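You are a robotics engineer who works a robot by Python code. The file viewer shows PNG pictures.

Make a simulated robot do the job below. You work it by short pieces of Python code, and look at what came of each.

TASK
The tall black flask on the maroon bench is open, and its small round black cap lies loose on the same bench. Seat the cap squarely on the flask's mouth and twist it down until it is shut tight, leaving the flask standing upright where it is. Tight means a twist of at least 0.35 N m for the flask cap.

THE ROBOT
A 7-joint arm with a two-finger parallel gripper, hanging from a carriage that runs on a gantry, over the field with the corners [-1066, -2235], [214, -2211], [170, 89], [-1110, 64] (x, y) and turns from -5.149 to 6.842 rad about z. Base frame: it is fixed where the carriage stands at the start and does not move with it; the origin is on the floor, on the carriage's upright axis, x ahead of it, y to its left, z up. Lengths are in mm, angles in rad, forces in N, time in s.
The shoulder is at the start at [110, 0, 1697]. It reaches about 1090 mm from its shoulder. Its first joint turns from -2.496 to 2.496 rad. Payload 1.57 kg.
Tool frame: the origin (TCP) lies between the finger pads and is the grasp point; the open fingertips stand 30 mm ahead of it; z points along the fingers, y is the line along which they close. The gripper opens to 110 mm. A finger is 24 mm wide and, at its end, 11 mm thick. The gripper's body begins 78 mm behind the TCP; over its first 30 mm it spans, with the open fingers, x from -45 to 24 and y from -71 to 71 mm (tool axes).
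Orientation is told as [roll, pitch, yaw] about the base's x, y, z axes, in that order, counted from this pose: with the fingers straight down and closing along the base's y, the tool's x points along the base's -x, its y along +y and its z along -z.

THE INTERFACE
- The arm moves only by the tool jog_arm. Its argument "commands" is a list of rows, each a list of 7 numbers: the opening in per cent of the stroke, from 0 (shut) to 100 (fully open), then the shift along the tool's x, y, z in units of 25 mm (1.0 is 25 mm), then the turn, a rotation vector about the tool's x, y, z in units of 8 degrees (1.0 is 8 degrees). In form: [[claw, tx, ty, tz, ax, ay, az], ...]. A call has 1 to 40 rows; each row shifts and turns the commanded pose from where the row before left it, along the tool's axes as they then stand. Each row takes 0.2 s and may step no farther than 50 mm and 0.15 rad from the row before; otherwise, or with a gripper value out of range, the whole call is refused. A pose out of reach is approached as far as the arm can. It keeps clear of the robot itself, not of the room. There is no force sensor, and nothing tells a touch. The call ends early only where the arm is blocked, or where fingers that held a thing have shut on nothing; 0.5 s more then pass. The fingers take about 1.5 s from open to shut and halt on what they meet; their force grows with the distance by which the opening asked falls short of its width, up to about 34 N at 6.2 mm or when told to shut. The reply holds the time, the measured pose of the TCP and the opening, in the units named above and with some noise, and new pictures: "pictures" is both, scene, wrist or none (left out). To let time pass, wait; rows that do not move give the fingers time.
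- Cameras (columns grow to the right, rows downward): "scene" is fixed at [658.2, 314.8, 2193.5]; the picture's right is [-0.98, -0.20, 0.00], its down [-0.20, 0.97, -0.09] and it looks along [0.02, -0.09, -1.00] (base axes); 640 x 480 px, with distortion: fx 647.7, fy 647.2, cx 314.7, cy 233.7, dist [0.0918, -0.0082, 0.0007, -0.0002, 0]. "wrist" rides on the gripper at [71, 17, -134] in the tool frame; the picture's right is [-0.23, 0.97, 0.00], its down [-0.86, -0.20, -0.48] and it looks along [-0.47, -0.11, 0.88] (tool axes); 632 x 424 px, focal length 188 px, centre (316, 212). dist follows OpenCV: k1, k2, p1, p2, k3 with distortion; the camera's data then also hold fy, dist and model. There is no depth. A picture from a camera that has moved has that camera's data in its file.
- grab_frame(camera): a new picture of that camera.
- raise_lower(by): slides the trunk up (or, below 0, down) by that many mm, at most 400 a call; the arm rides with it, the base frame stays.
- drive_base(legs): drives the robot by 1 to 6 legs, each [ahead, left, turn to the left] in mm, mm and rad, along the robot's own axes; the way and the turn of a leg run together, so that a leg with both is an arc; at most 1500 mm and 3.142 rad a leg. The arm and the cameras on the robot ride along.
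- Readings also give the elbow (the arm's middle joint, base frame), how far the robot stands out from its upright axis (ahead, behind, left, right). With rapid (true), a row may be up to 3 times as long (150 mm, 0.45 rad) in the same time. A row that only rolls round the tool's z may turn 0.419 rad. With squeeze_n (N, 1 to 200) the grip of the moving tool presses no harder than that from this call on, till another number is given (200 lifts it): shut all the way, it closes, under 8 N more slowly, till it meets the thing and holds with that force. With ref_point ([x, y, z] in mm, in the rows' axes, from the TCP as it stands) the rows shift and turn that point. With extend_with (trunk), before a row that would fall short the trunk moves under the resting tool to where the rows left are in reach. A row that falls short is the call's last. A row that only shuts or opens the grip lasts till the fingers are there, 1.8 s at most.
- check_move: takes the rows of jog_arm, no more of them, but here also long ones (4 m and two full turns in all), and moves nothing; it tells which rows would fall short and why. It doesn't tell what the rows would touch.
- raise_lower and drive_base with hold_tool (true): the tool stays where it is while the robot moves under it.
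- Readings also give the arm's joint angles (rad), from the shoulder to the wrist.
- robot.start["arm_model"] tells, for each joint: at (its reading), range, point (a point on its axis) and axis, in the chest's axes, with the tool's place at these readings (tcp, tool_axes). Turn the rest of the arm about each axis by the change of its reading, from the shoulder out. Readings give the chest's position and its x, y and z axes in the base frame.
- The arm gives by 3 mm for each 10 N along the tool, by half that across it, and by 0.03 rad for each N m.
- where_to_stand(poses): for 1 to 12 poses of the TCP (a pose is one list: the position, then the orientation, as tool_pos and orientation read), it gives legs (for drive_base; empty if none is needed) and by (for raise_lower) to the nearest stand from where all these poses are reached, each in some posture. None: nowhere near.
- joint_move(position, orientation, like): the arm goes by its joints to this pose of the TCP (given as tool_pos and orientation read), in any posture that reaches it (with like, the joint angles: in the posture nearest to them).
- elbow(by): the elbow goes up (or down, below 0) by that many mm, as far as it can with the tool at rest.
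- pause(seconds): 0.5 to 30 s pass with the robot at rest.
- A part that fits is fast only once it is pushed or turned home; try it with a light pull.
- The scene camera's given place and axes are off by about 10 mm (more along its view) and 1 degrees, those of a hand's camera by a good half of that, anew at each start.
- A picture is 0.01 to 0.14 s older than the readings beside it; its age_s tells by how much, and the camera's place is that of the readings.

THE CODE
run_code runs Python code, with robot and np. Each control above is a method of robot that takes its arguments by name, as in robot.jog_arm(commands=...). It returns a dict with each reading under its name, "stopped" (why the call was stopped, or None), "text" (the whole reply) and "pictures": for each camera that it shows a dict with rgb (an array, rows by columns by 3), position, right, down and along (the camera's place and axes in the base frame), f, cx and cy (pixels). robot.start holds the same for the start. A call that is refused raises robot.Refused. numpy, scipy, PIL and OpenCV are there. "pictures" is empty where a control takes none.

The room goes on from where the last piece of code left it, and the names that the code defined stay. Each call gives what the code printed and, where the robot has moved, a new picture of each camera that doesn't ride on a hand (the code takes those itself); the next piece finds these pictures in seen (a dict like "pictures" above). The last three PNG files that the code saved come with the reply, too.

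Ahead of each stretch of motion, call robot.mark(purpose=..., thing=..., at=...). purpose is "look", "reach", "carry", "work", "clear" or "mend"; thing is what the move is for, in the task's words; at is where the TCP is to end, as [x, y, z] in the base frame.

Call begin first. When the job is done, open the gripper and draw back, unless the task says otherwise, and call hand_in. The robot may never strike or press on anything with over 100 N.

Request:
begin()

```text
The code runs in /workdir/runs/start0.
time_s: 0.0
tool_pos: [690.7, -256.6, 1144.4]
orientation: [-0.001, 0.0, -0.001]
finger_gap: 110.2
joint angles: [-0.269, 0.478, 0.456, 0.002, 0.108, -0.499, -0.648]
elbow: [521.4, -128.6, 1478.7]
trunk travel left (down, up): [-550.0, 45.0]
robot x, y, heading: [-1.9, -2.5, 0.001]
stands out: [758.0, 140.0, 113.0, 327.0]
chest position: [-0.1, -0.3, 1612.7]
chest axes: [[1.0, 0.0, 0.0], [0.0, 1.0, 0.0], [0.0, 0.0, 1.0]]
at 0 s; pictures: scene
```

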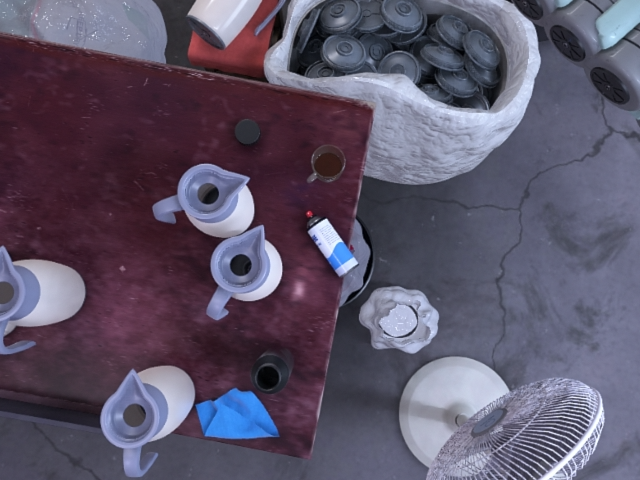

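```python
import numpy as np, cv2
from PIL import Image
s=robot.start
for k,v in s.items():
    if k not in('pictures',): print(k,':',v)
print(s['pictures'].keys())
for c,p in s['pictures'].items():
    print(c,{k:v for k,v in p.items() if k!='rgb'})
r=robot.grab_frame(camera='wrist')
print(r.keys())
w=r['pictures']['wrist']
print({k:v for k,v in w.items() if k!='rgb'})
Image.fromarray(w['rgb']).resize((1264,848),Image.LANCZOS).save('w0.png')
sc=s['pictures']['scene']
Image.fromarray(sc['rgb']).resize((1600,1200),Image.LANCZOS).save('s0.png')
```

```text
stopped : None
text : time_s: 0.0
tool_pos: [690.7, -256.6, 1144.4]
orientation: [-0.001, 0.0, -0.001]
finger_gap: 110.2
joint angles: [-0.269, 0.478, 0.456, 0.002, 0.108, -0.499, -0.648]
elbow: [521.4, -128.6, 1478.7]
trunk travel left (down, up): [-550.0, 45.0]
robot x, y, heading: [-1.9, -2.5, 0.001]
stands out: [758.0, 140.0, 113.0, 327.0]
chest position: [-0.1, -0.3, 1612.7]
chest axes: [[1.0, 0.0, 0.0], [0.0, 1.0, 0.0], [0.0, 0.0, 1.0]]
time_s : 0.0
tool_pos : [690.7, -256.6, 1144.4]
orientation : [-0.001, 0.0, -0.001]
finger_gap : 110.2
joint angles : [-0.269, 0.478, 0.456, 0.002, 0.108, -0.499, -0.648]
elbow : [521.4, -128.6, 1478.7]
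trunk travel left (down, up) : [-550.0, 45.0]
robot x, y, heading : [-1.9, -2.5, 0.001]
stands out : [758.0, 140.0, 113.0, 327.0]
chest position : [-0.1, -0.3, 1612.7]
chest axes : [[1.0, 0.0, 0.0], [0.0, 1.0, 0.0], [0.0, 0.0, 1.0]]
arm_model : {'at': [-0.26896, 0.47805, 0.45605, 0.00192, 0.10821, -0.49829, -0.64734], 'range': [[-2.46091, 2.46091], [-0.41888, 0.64577], [-0.62832, 0.62832], [-0.29671, 0.64577], [-2.86234, 2.86234], [-0.68068, 0.68068], [-3.00197, 3.00197]], 'point': [[110.0, 0.0, 85.0], [190.2, 22.1, -95.4], [315.9, 27.0, -112.2], [523.1, -129.7, -133.2], [575.0, -168.8, -138.2], [690.5, -256.1, -235.3], [690.5, -256.1, -295.3]], 'axis': [[0.0, 0.0, -1.0], [0.7972, -2.8921, 0.0], [-0.2626, -0.0724, -1.9814], [-2.3704, -3.193, 0.4309], [0.7957, -0.6009, -0.0758], [-1.808, -2.394, 0.0002], [0.0, -0.0001, -1.0]], 'slides': [False, False, False, False, False, False, False], 'tcp': [690.5, -256.1, -468.3], 'tool_axes': [[-1.0, -0.0005, 0.0], [-0.0005, 1.0, -0.0001], [0.0, -0.0001, -1.0]]}
dict_keys(['scene', 'wrist'])
scene {'position': array([ 658.2,  314.8, 2193.5]), 'right': array([-0.9792, -0.203 ,  0.    ]), 'down': array([-0.2022,  0.975 , -0.0922]), 'along': array([ 0.0187, -0.0903, -0.9957]), 'f': 647.7, 'cx': 314.7, 'cy': 233.7, 'fy': 647.2, 'dist': array([ 0.0918, -0.0082,  0.0007, -0.0002,  0.    ]), 'model': 'radial', 'age_s': 0.047}
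wrist {'position': array([ 618.6, -237.9, 1276.2]), 'right': array([2.271e-01, 9.739e-01, 3.000e-04]), 'down': array([ 0.8557, -0.1997,  0.4773]), 'along': array([ 0.465 , -0.1082, -0.8787]), 'f': 188.4, 'cx': 316.0, 'cy': 212.0, 'age_s': 0.028}
dict_keys(['stopped', 'text', 'taken', 'pictures'])
{'position': array([ 618.6, -237.9, 1276.2]), 'right': array([2.271e-01, 9.739e-01, 3.000e-04]), 'down': array([ 0.8557, -0.1997,  0.4773]), 'along': array([ 0.465 , -0.1082, -0.8787]), 'f': 188.4, 'cx': 316.0, 'cy': 212.0, 'age_s': 0.028}
at 0 s; pictures: w0.png, s0.png
```

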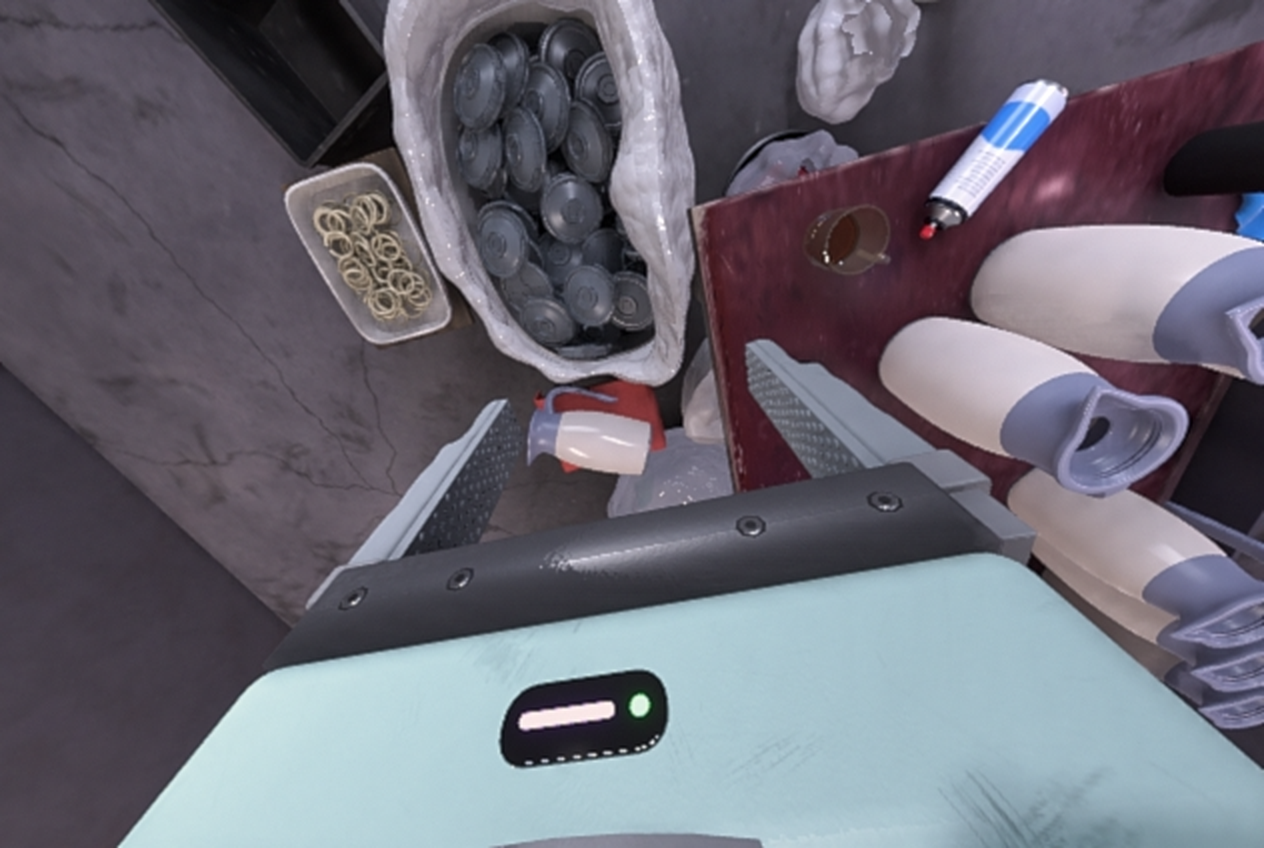

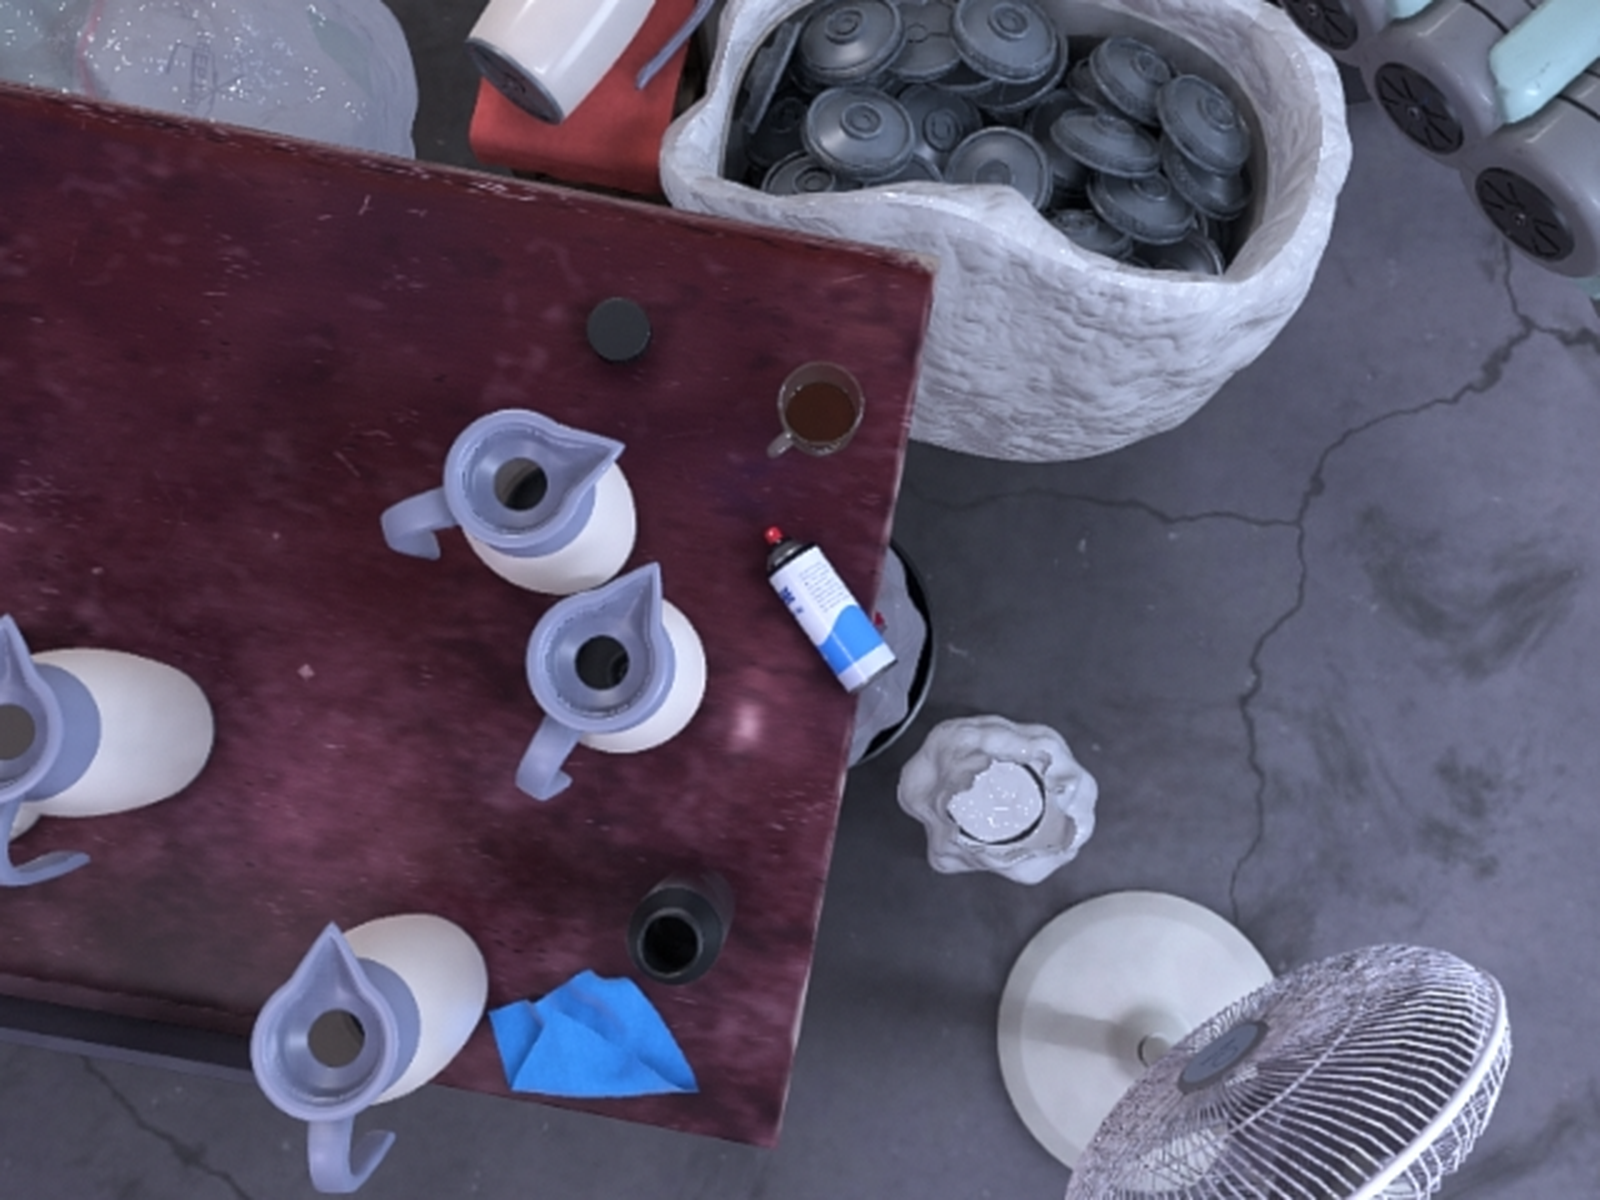

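```python
from scipy.spatial.transform import Rotation as Rot
def ray(p,u,v):
    if 'dist' in p:
        K=np.array([[p['f'],0,p['cx']],[0,p['fy'],p['cy']],[0,0,1]])
        x,y=cv2.undistortPoints(np.array([[[u,v]]],float),K,np.array(p['dist']))[0,0]
    else:
        x=(u-p['cx'])/p['f']; y=(v-p['cy'])/p['f']
    d=x*np.array(p['right'])+y*np.array(p['down'])+np.array(p['along'])
    return np.array(p['position'],float),d/np.linalg.norm(d)
def proj(p,X):
    X=np.atleast_2d(X)-np.array(p['position'])
    c=np.stack([X@p['right'],X@p['down'],X@p['along']],1)
    if 'dist' in p:
        K=np.array([[p['f'],0,p['cx']],[0,p['fy'],p['cy']],[0,0,1]])
        return cv2.projectPoints(c,np.zeros(3),np.zeros(3),K,np.array(p['dist']))[0][:,0]
    return np.stack([p['cx']+p['f']*c[:,0]/c[:,2],p['cy']+p['f']*c[:,1]/c[:,2]],1)
def tri(rays):
    A=np.zeros((3,3));b=np.zeros(3)
    for o,d in rays:
        M=np.eye(3)-np.outer(d,d);A+=M;b+=M@o
    X=np.linalg.solve(A,b)
    return X,[round(float(np.linalg.norm(np.cross(X-o,d))),1) for o,d in rays]
def onz(p,u,v,z):
    o,d=ray(p,u,v);return o+d*(z-o[2])/d[2]
def crop(p,u,v,h,name,k=None,gam=1.0):
    im=p['rgb'].astype(float)/255
    im=(im**gam*255).astype(np.uint8)
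    k=k or 900//(2*h)
    Image.fromarray(im).crop((u-h,v-h,u+h,v+h)).resize((2*h*k,2*h*k),Image.BICUBIC).save(name)
    return k
np.set_printoptions(precision=3,suppress=True)
S0=sc;W0=w
for n,a,b in [('corner',(937,259),(692,207)),('nozzle',(772,536),(928,231)),('cuphandle',(775,450),(887,259)),('spout1',(626,447),(1058,478)),('coffee',(820,412),(843,238))]:
    print(n,tri([ray(S0,a[0]/2.5-.5,a[1]/2.5-.5),ray(W0,b[0]/2-.5,b[1]/2-.5)]))
# average several scene frames
ims=[robot.grab_frame(camera='scene')['pictures']['scene']['rgb'].astype(float) for i in range(8)]
S0=dict(sc);S0['rgb']=np.mean(ims,0).astype(np.uint8)
crop(S0,270,372,40,'a.png',gam=0.55);crop(S0,247,132,30,'b.png',gam=0.55)
ims=[robot.grab_frame(camera='wrist')['pictures']['wrist']['rgb'].astype(float) for i in range(8)]
W0=dict(w);W0['rgb']=np.mean(ims,0).astype(np.uint8)
crop(W0,500,140,132,'c.png',gam=0.7)
```

```text
corner (array([ 616.357, -155.843,  686.271]), [5.1, 5.1])
nozzle (array([714.224, 138.423, 718.402]), [4.8, 4.8])
cuphandle (array([727.3  ,  65.939, 758.158]), [6.1, 6.1])
spout1 (array([ 858.071,  103.278, 1000.685]), [45.6, 45.6])
coffee (array([694.163,  20.36 , 738.079]), [5.0, 5.0])
at 0 s; pictures: a.png, b.png, c.png
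```

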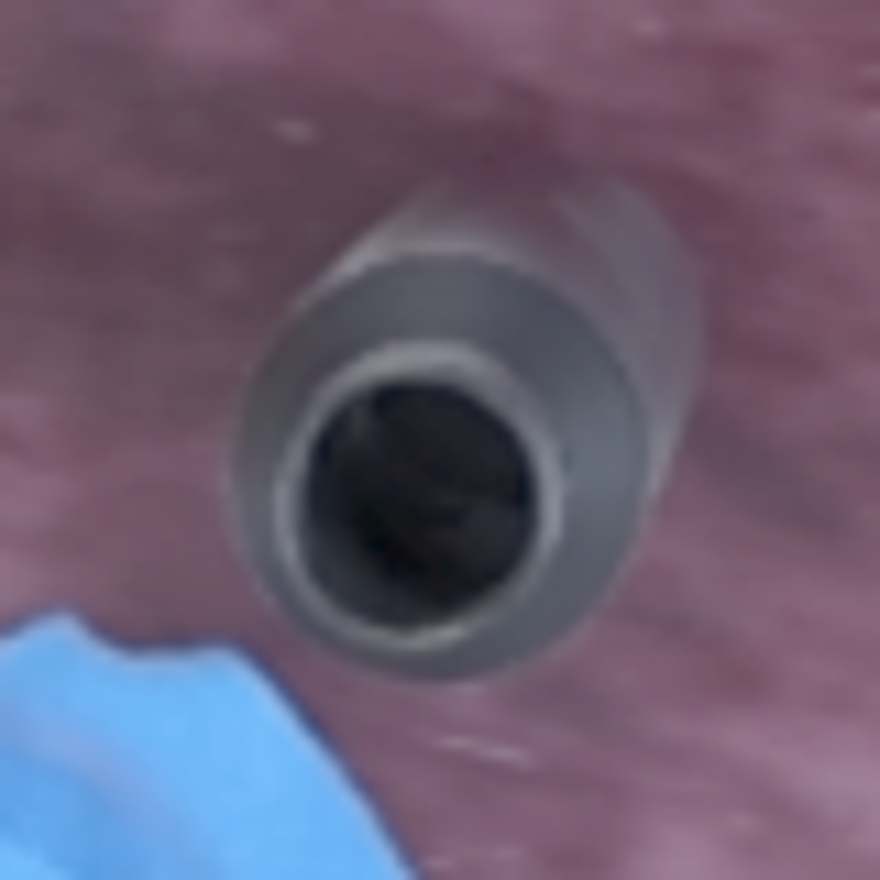

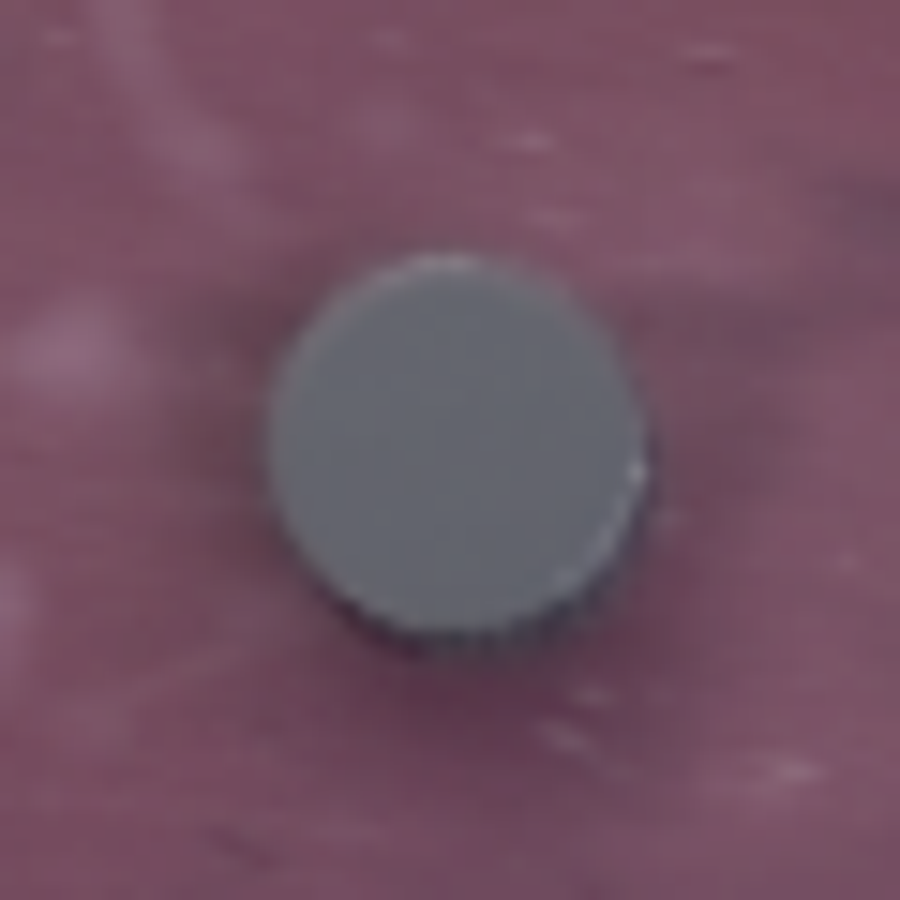

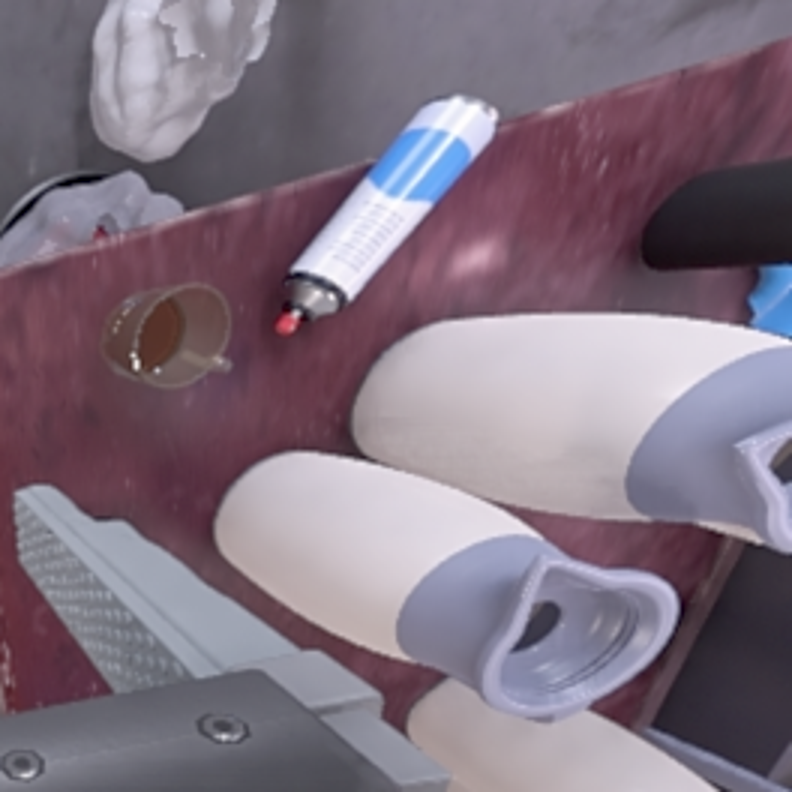

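```python
print('spout1',tri([ray(S0,626/2.5-.5,447/2.5-.5),ray(W0,368+543/3-.5,8+557/3-.5)]))
print('spout2',tri([ray(S0,657/2.5-.5,563/2.5-.5),ray(W0,368+737/3-.5,8+447/3-.5)]))
cu,cv_=217+455/15-.5,102+443/15-.5
for z in (700,720):print('cap',onz(S0,cu,cv_,z),np.linalg.norm(onz(S0,cu+12.6,cv_,z)-onz(S0,cu-12.6,cv_,z)))
mu,mv=230+418/11-.5,332+507/11-.5
for z in (900,930,960):print('mouth',onz(S0,mu,mv,z),np.linalg.norm(onz(S0,mu+12.5,mv,z)-onz(S0,mu-12.5,mv,z)))
print('base',onz(S0,230+530/11-.5,332+330/11-.5,690))
for n,a in [('jug1',(517,480)),('jug2',(600,660)),('jug3',(325,1045)),('jug2handle',(540,790)),('jug1handle',(390,530)),('jug3spout',(333,925))]:
    print(n,onz(S0,a[0]/2.5,a[1]/2.5,1010))
print('fan', onz(S0,1300/2.5,1050/2.5,1200))
print(robot.where_to_stand(poses=[[880,-15,720,0,0,0],[880,-15,900,0,0,0]]))
print(robot.where_to_stand(poses=[[720,490,950,0,0,0],[720,490,1050,0,0,0]]))
print(robot.where_to_stand(poses=[[880,-15,720,0,0,0],[880,-15,900,0,0,0],[720,490,950,0,0,0],[720,490,1050,0,0,0]]))
```

```text
spout1 (array([827.512, 123.823, 976.06 ]), [4.7, 4.7])
spout2 (array([785.379, 206.326, 972.053]), [3.6, 3.6])
cap [891.039 -25.13  700.   ] 58.918836643028804
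cap [887.921 -20.578 720.   ] 58.129833139272094
mouth [715.436 493.032 900.   ] 48.8297798569862
mouth [714.109 488.898 930.   ] 47.69727626540547
mouth [712.781 484.764 960.   ] 46.56477267382475
base [709.613 482.321 690.   ]
jug1 [ 890.583  172.218 1010.   ]
jug2 [ 802.594  289.524 1010.   ]
jug3 [ 932.904  593.119 1010.   ]
jug2handle [ 824.711  389.991 1010.   ]
jug1handle [ 973.006  227.298 1010.   ]
jug3spout [ 947.298  511.762 1010.   ]
fan [ 323.752  433.827 1200.   ]
{'stopped': None, 'text': 'legs: [[168.8, -11.1, 0.0]]\nby: -400.0', 'legs': [[168.8, -11.1, 0.0]], 'by': -400.0, 'pictures': {}}
{'stopped': None, 'text': 'legs: [[166.9, 88.6, 0.0]]\nby: -200.0', 'legs': [[166.9, 88.6, 0.0]], 'by': -200.0, 'pictures': {}}
{'stopped': None, 'text': 'legs: [[168.8, -11.1, 0.0]]\nby: -400.0', 'legs': [[168.8, -11.1, 0.0]], 'by': -400.0, 'pictures': {}}
at 0 s; pictures: scene
```

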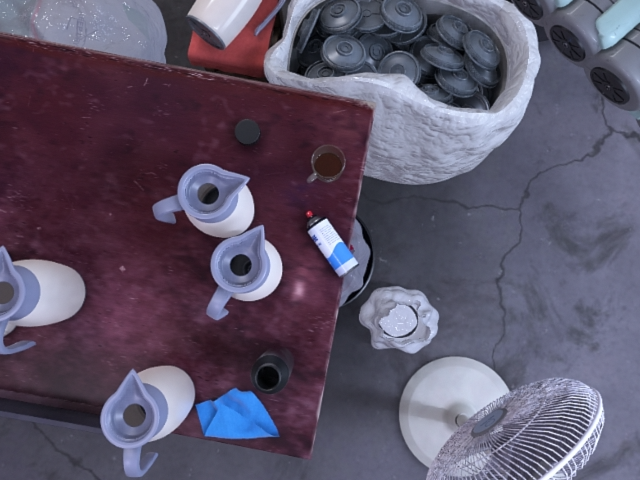

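```python
R0=np.diag([-1.,1,-1])
def Rm(o): return Rot.from_euler('xyz',o).as_matrix()@R0
def eul(R): return Rot.from_matrix(R@R0).as_euler('xyz')
views=[]
def snap(r,name=None,n=6,gam=0.7):
    ps=[robot.grab_frame(camera='wrist')['pictures']['wrist'] for i in range(n)]
    p=dict(ps[-1]);p['rgb']=np.mean([q['rgb'].astype(float) for q in ps],0).round().astype(np.uint8)
    for k in('position','right','down','along'):p[k]=np.mean([q[k] for q in ps],0)
    p['tcp']=np.array(r['tool_pos']);p['ori']=np.array(r['orientation']);p['gap']=r['finger_gap']
    views.append(p)
    if name: Image.fromarray(((p['rgb']/255.)**gam*255).astype(np.uint8)).resize((1264,848),Image.LANCZOS).save(name)
    return p
W0=snap(robot.start)
robot.mark(purpose='reach',thing='small round black cap',at=[888,-20,725])
r=robot.drive_base(legs=[[165,50,0]])
print(r['text'])
W1=snap(r,'w1.png')
print({k:v for k,v in W1.items() if k!='rgb'})
```

```text
time_s: 1.6
tool_pos: [856.0, -206.7, 1144.0]
orientation: [-0.001, 0.0, -0.001]
finger_gap: 110.2
joint angles: [-0.269, 0.478, 0.456, 0.002, 0.108, -0.499, -0.648]
elbow: [690.8, -80.2, 1480.3]
trunk travel left (down, up): [-550.0, 45.0]
robot x, y, heading: [166.6, 47.7, -0.0]
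stands out: [758.0, 140.0, 113.0, 327.0]
chest position: [164.9, 48.6, 1612.4]
chest axes: [[1.0, 0.0, 0.0], [0.0, 1.0, 0.0], [0.0, 0.0, 1.0]]
{'position': array([ 782.6, -189.8, 1277. ]), 'right': array([0.227, 0.974, 0.001]), 'down': array([ 0.855, -0.2  ,  0.479]), 'along': array([ 0.466, -0.108, -0.878]), 'f': 188.4, 'cx': 316.0, 'cy': 212.0, 'age_s': 0.017, 'tcp': array([ 856. , -206.7, 1144. ]), 'ori': array([-0.001,  0.   , -0.001]), 'gap': 110.2}
at 2 s; pictures: scene, w1.png
```

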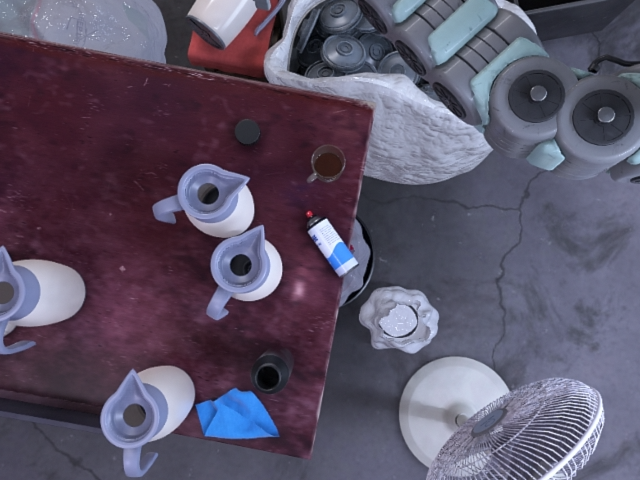

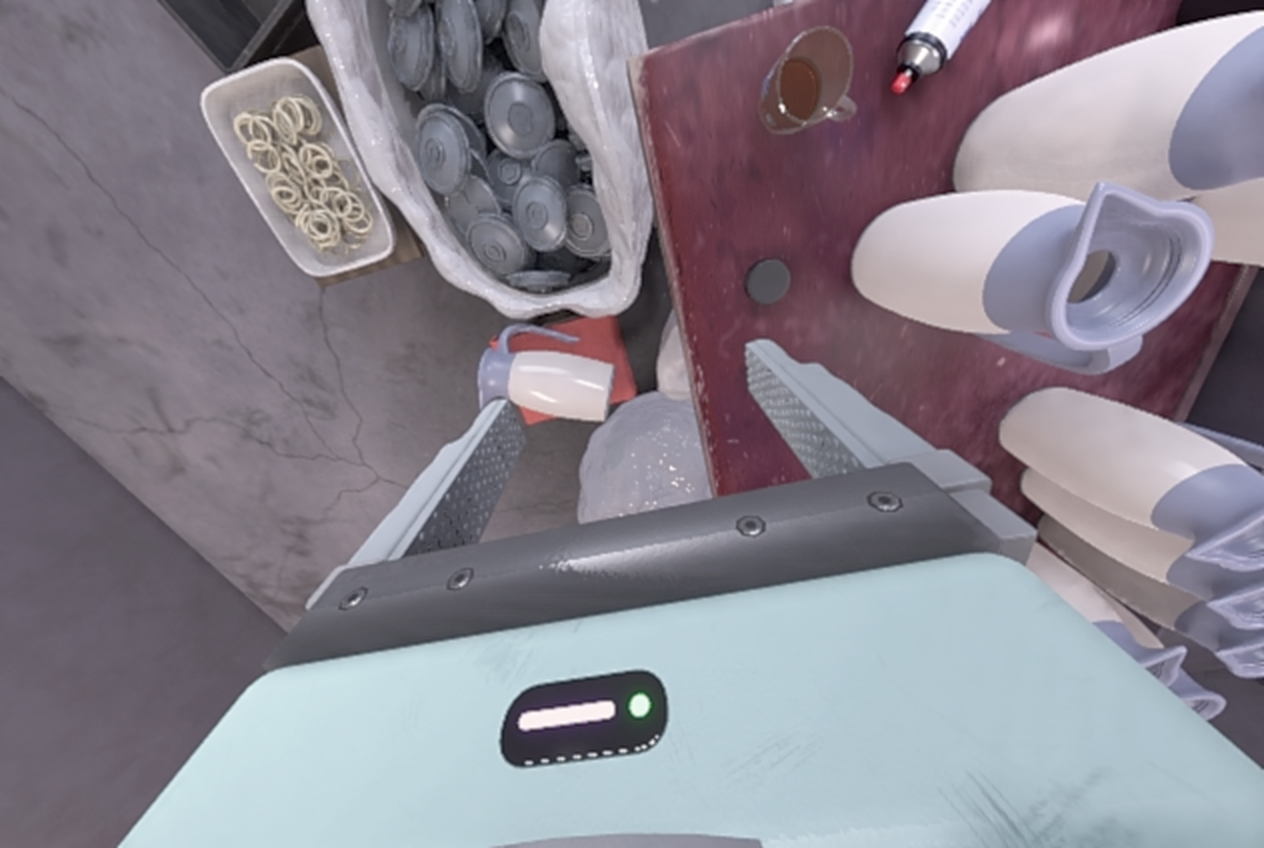

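```python
print('cap',tri([ray(S0,cu,cv_),ray(W1,770/2-.5,281/2-.5)]))
for n,a,b in [('corner',(692,207),(627,58)),('nozzle',(928,231),(900,82)),('spout1',(1098,388),(1099,183))]:
    print(n,tri([ray(W0,a[0]/2-.5,a[1]/2-.5),ray(W1,b[0]/2-.5,b[1]/2-.5)]))
cmdP=np.array([856.,-206.7,1144.]);cmdR=Rm([0,0,0])
def rows_for(poses,P=None,R=None):
    P=cmdP.copy() if P is None else P;R=cmdR.copy() if R is None else R
    rows=[]
    for (p,Rn,g) in poses:
        t=R.T@(np.array(p)-P)/25;a=Rot.from_matrix(R.T@Rn).as_rotvec()/np.radians(8)
        rows.append([float(g)]+[float(x) for x in t]+[float(x) for x in a]);P=np.array(p,float);R=Rn
    return rows
def ease(n):
    t=np.arange(1,n+1)/n;return 0.5*t+0.5*(3*t**2-2*t**3)
def line(p0,y0,g0,p1,y1,g1,n):
    return [(np.array(p0)+(np.array(p1)-np.array(p0))*s,Rm([0,0,y0+(y1-y0)*s]),g1) for s in ease(n)]
def go(poses,**kw):
    global cmdP,cmdR
    r=robot.jog_arm(commands=rows_for(poses),**kw)
    cmdP=np.array(poses[-1][0],float);cmdR=poses[-1][1]
    print(r['text']);print('stopped',r['stopped'],'cmd',cmdP,eul(cmdR))
    return r
ps=line(cmdP,0,100,[885,-30,1090],np.pi/2,78,14)
print(robot.check_move(commands=rows_for(ps))['text'])
```

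```text
cap (array([893.14 , -20.747, 722.67 ]), [5.6, 5.6])
corner (array([ 621.599, -157.887,  692.636]), [0.8, 0.8])
nozzle (array([718.528, 134.668, 721.48 ]), [0.9, 0.9])
spout1 (array([832.948, 122.404, 976.073]), [0.5, 0.5])
every row is in reach
at 2 s; pictures: scene
```

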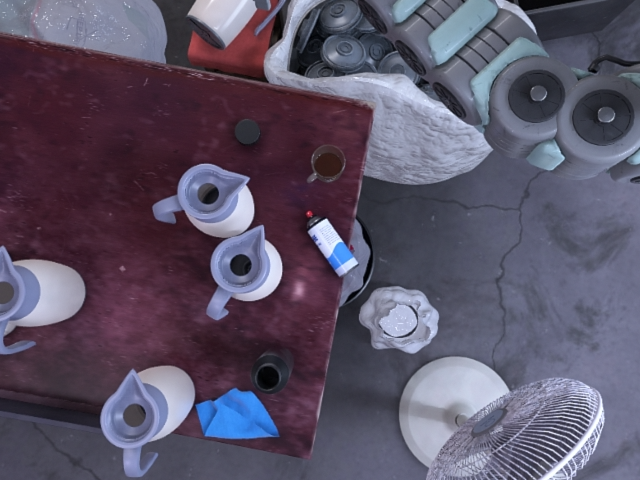

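```python
ps=line(cmdP,0,100,[893,-25,1110],np.pi/2,78,14)
r=go(ps)
W2=snap(r,'w2.png')
```

```text
time_s: 4.9
tool_pos: [894.0, -24.1, 1109.6]
orientation: [0.003, 0.001, 1.571]
finger_gap: 86.0
joint angles: [-0.525, 0.365, 0.436, 0.113, 0.358, -0.565, -1.815]
elbow: [683.2, 27.4, 1409.0]
joints allow a turn about the tool's z of: [4.887, -1.222]
trunk travel left (down, up): [-550.0, 45.0]
robot x, y, heading: [167.0, 47.9, -0.0]
stands out: [790.0, 140.0, 145.0, 169.0]
chest position: [165.3, 48.8, 1612.5]
chest axes: [[1.0, 0.0001, 0.0], [-0.0001, 1.0, 0.0], [0.0, 0.0, 1.0]]
stopped None cmd [ 893.  -25. 1110.] [0.    0.    1.571]
at 5 s; pictures: scene, w2.png
```

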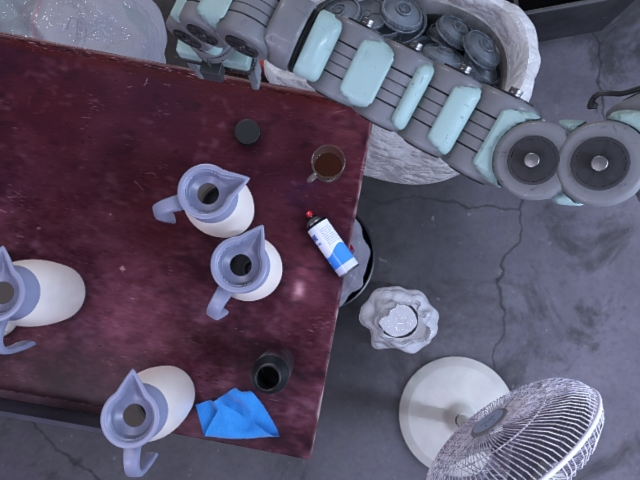

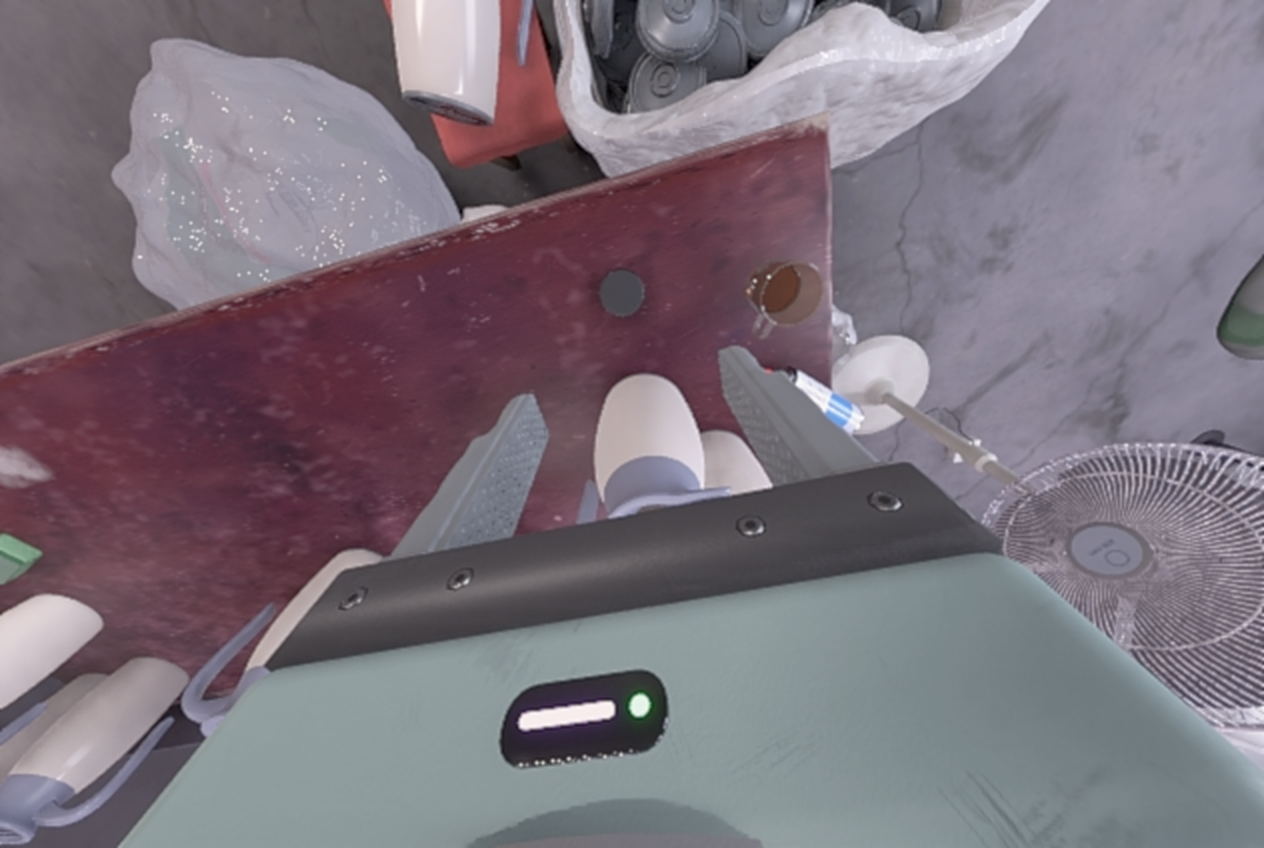

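```python
X,e=tri([ray(S0,1222/2.5-.5,1057/2.5-.5),ray(W2,1110/2-.5,550/2-.5)]);print('fanhub',X,e)
print('cap',tri([ray(W2,622/2-.5,293/2-.5),ray(W1,770/2-.5,281/2-.5)]))
print('corner',tri([ray(W2,829/2-.5,113/2-.5),ray(W1,627/2-.5,58/2-.5),ray(W0,692/2-.5,207/2-.5)]))
for a in [(1400,945),(1510,1030),(1070,1190)]:print(onz(S0,a[0]/2.5,a[1]/2.5,X[2]))
if X[1]>400:
    r=robot.raise_lower(by=-310)
    print(r['text'])
    cmdP=cmdP+[0,0,-310]
    W3=snap(r,'w3.png')
```

```text
fanhub [264.588 498.88  832.601] [4.4, 4.4]
cap (array([910.218,  -7.34 , 673.908]), [1.7, 1.7])
corner (array([ 619.232, -154.239,  670.47 ]), [3.3, 4.7, 2.3])
[135.378 378.729 832.601]
[ 40.831 425.915 832.601]
[361.424 624.19  832.601]
time_s: 9.3
tool_pos: [894.3, -25.2, 800.3]
orientation: [0.003, -0.001, 1.571]
finger_gap: 86.0
joint angles: [-0.527, 0.367, 0.436, 0.11, 0.358, -0.564, -1.817]
elbow: [683.5, 28.3, 1103.9]
trunk travel left (down, up): [-240.0, 355.0]
robot x, y, heading: [167.0, 47.9, -0.0]
stands out: [790.0, 140.0, 145.0, 169.0]
chest position: [165.6, 48.7, 1305.7]
chest axes: [[1.0, 0.0001, 0.0001], [-0.0001, 1.0, 0.0], [-0.0001, 0.0, 1.0]]
at 9 s; pictures: scene, w3.png
```

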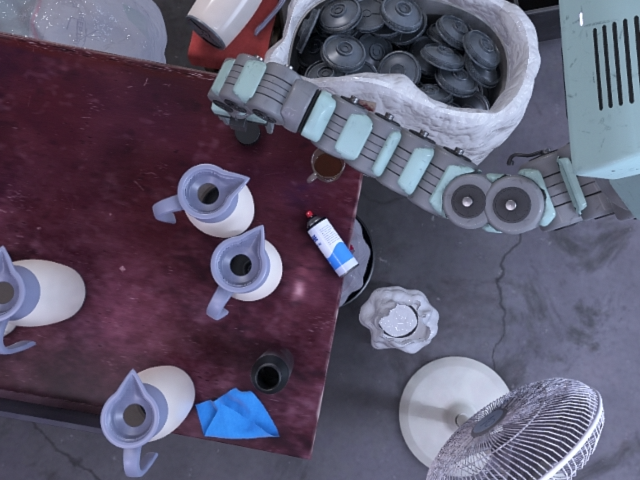

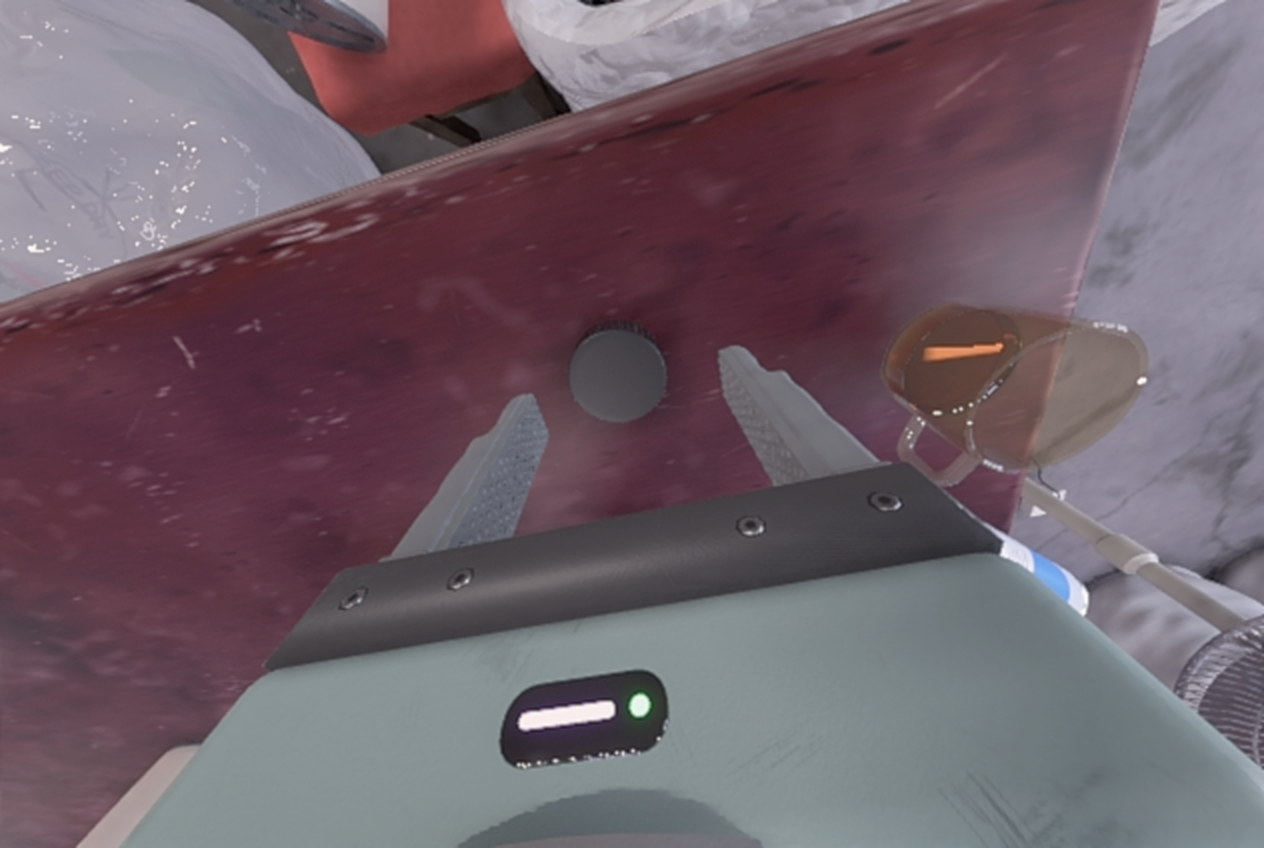

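```python
def mount(p):
    R=Rm(p['ori']);C=np.stack([p['right'],p['down'],p['along']],1)
    return R.T@(p['position']-p['tcp']),R.T@C
for p in views: t,C=mount(p);print(t,Rot.from_matrix(C).as_rotvec())
def ortho(p,z,x0=560,x1=1300,y0=-220,y1=700,res=1.5):
    xs=np.arange(x0,x1,res);ys=np.arange(y0,y1,res)
    G=np.stack(np.meshgrid(xs,ys),-1).reshape(-1,2);X=np.c_[G,np.full(len(G),z)]
    uv=proj(p,X).reshape(len(ys),len(xs),2).astype(np.float32)
    dep=((X-p['position'])@p['along']).reshape(len(ys),len(xs))
    im=cv2.remap(p['rgb'],uv[...,0],uv[...,1],cv2.INTER_CUBIC);im[dep<=0]=0
    return im
O=[ortho(p,685,y1=300) for p in (S0,W1,W2,W3)]
im=np.vstack([np.hstack(O[:2]),np.hstack(O[2:])])
Image.fromarray(((im/255.)**.6*255).astype(np.uint8)).resize((im.shape[1]*3//2,im.shape[0]*3//2)).save('a.png')
crop(W3,310,186,40,'b.png',gam=0.55)
crop(W3,316,200,75,'c.png',gam=0.7)
print(tri([ray(W2,622/2-.5,293/2-.5),ray(W3,618/2-.5,376/2-.5)]))
```

```text
[  72.119   18.496 -131.819] [-0.356 -0.445  1.758]
[  73.417   16.694 -133.017] [-0.358 -0.446  1.757]
[  70.731   17.618 -134.377] [-0.355 -0.447  1.76 ]
[  69.564   17.312 -132.518] [-0.355 -0.448  1.759]
(array([907.439, -13.442, 710.073]), [1.8, 1.8])
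at 9 s; pictures: a.png, b.png, c.png
```

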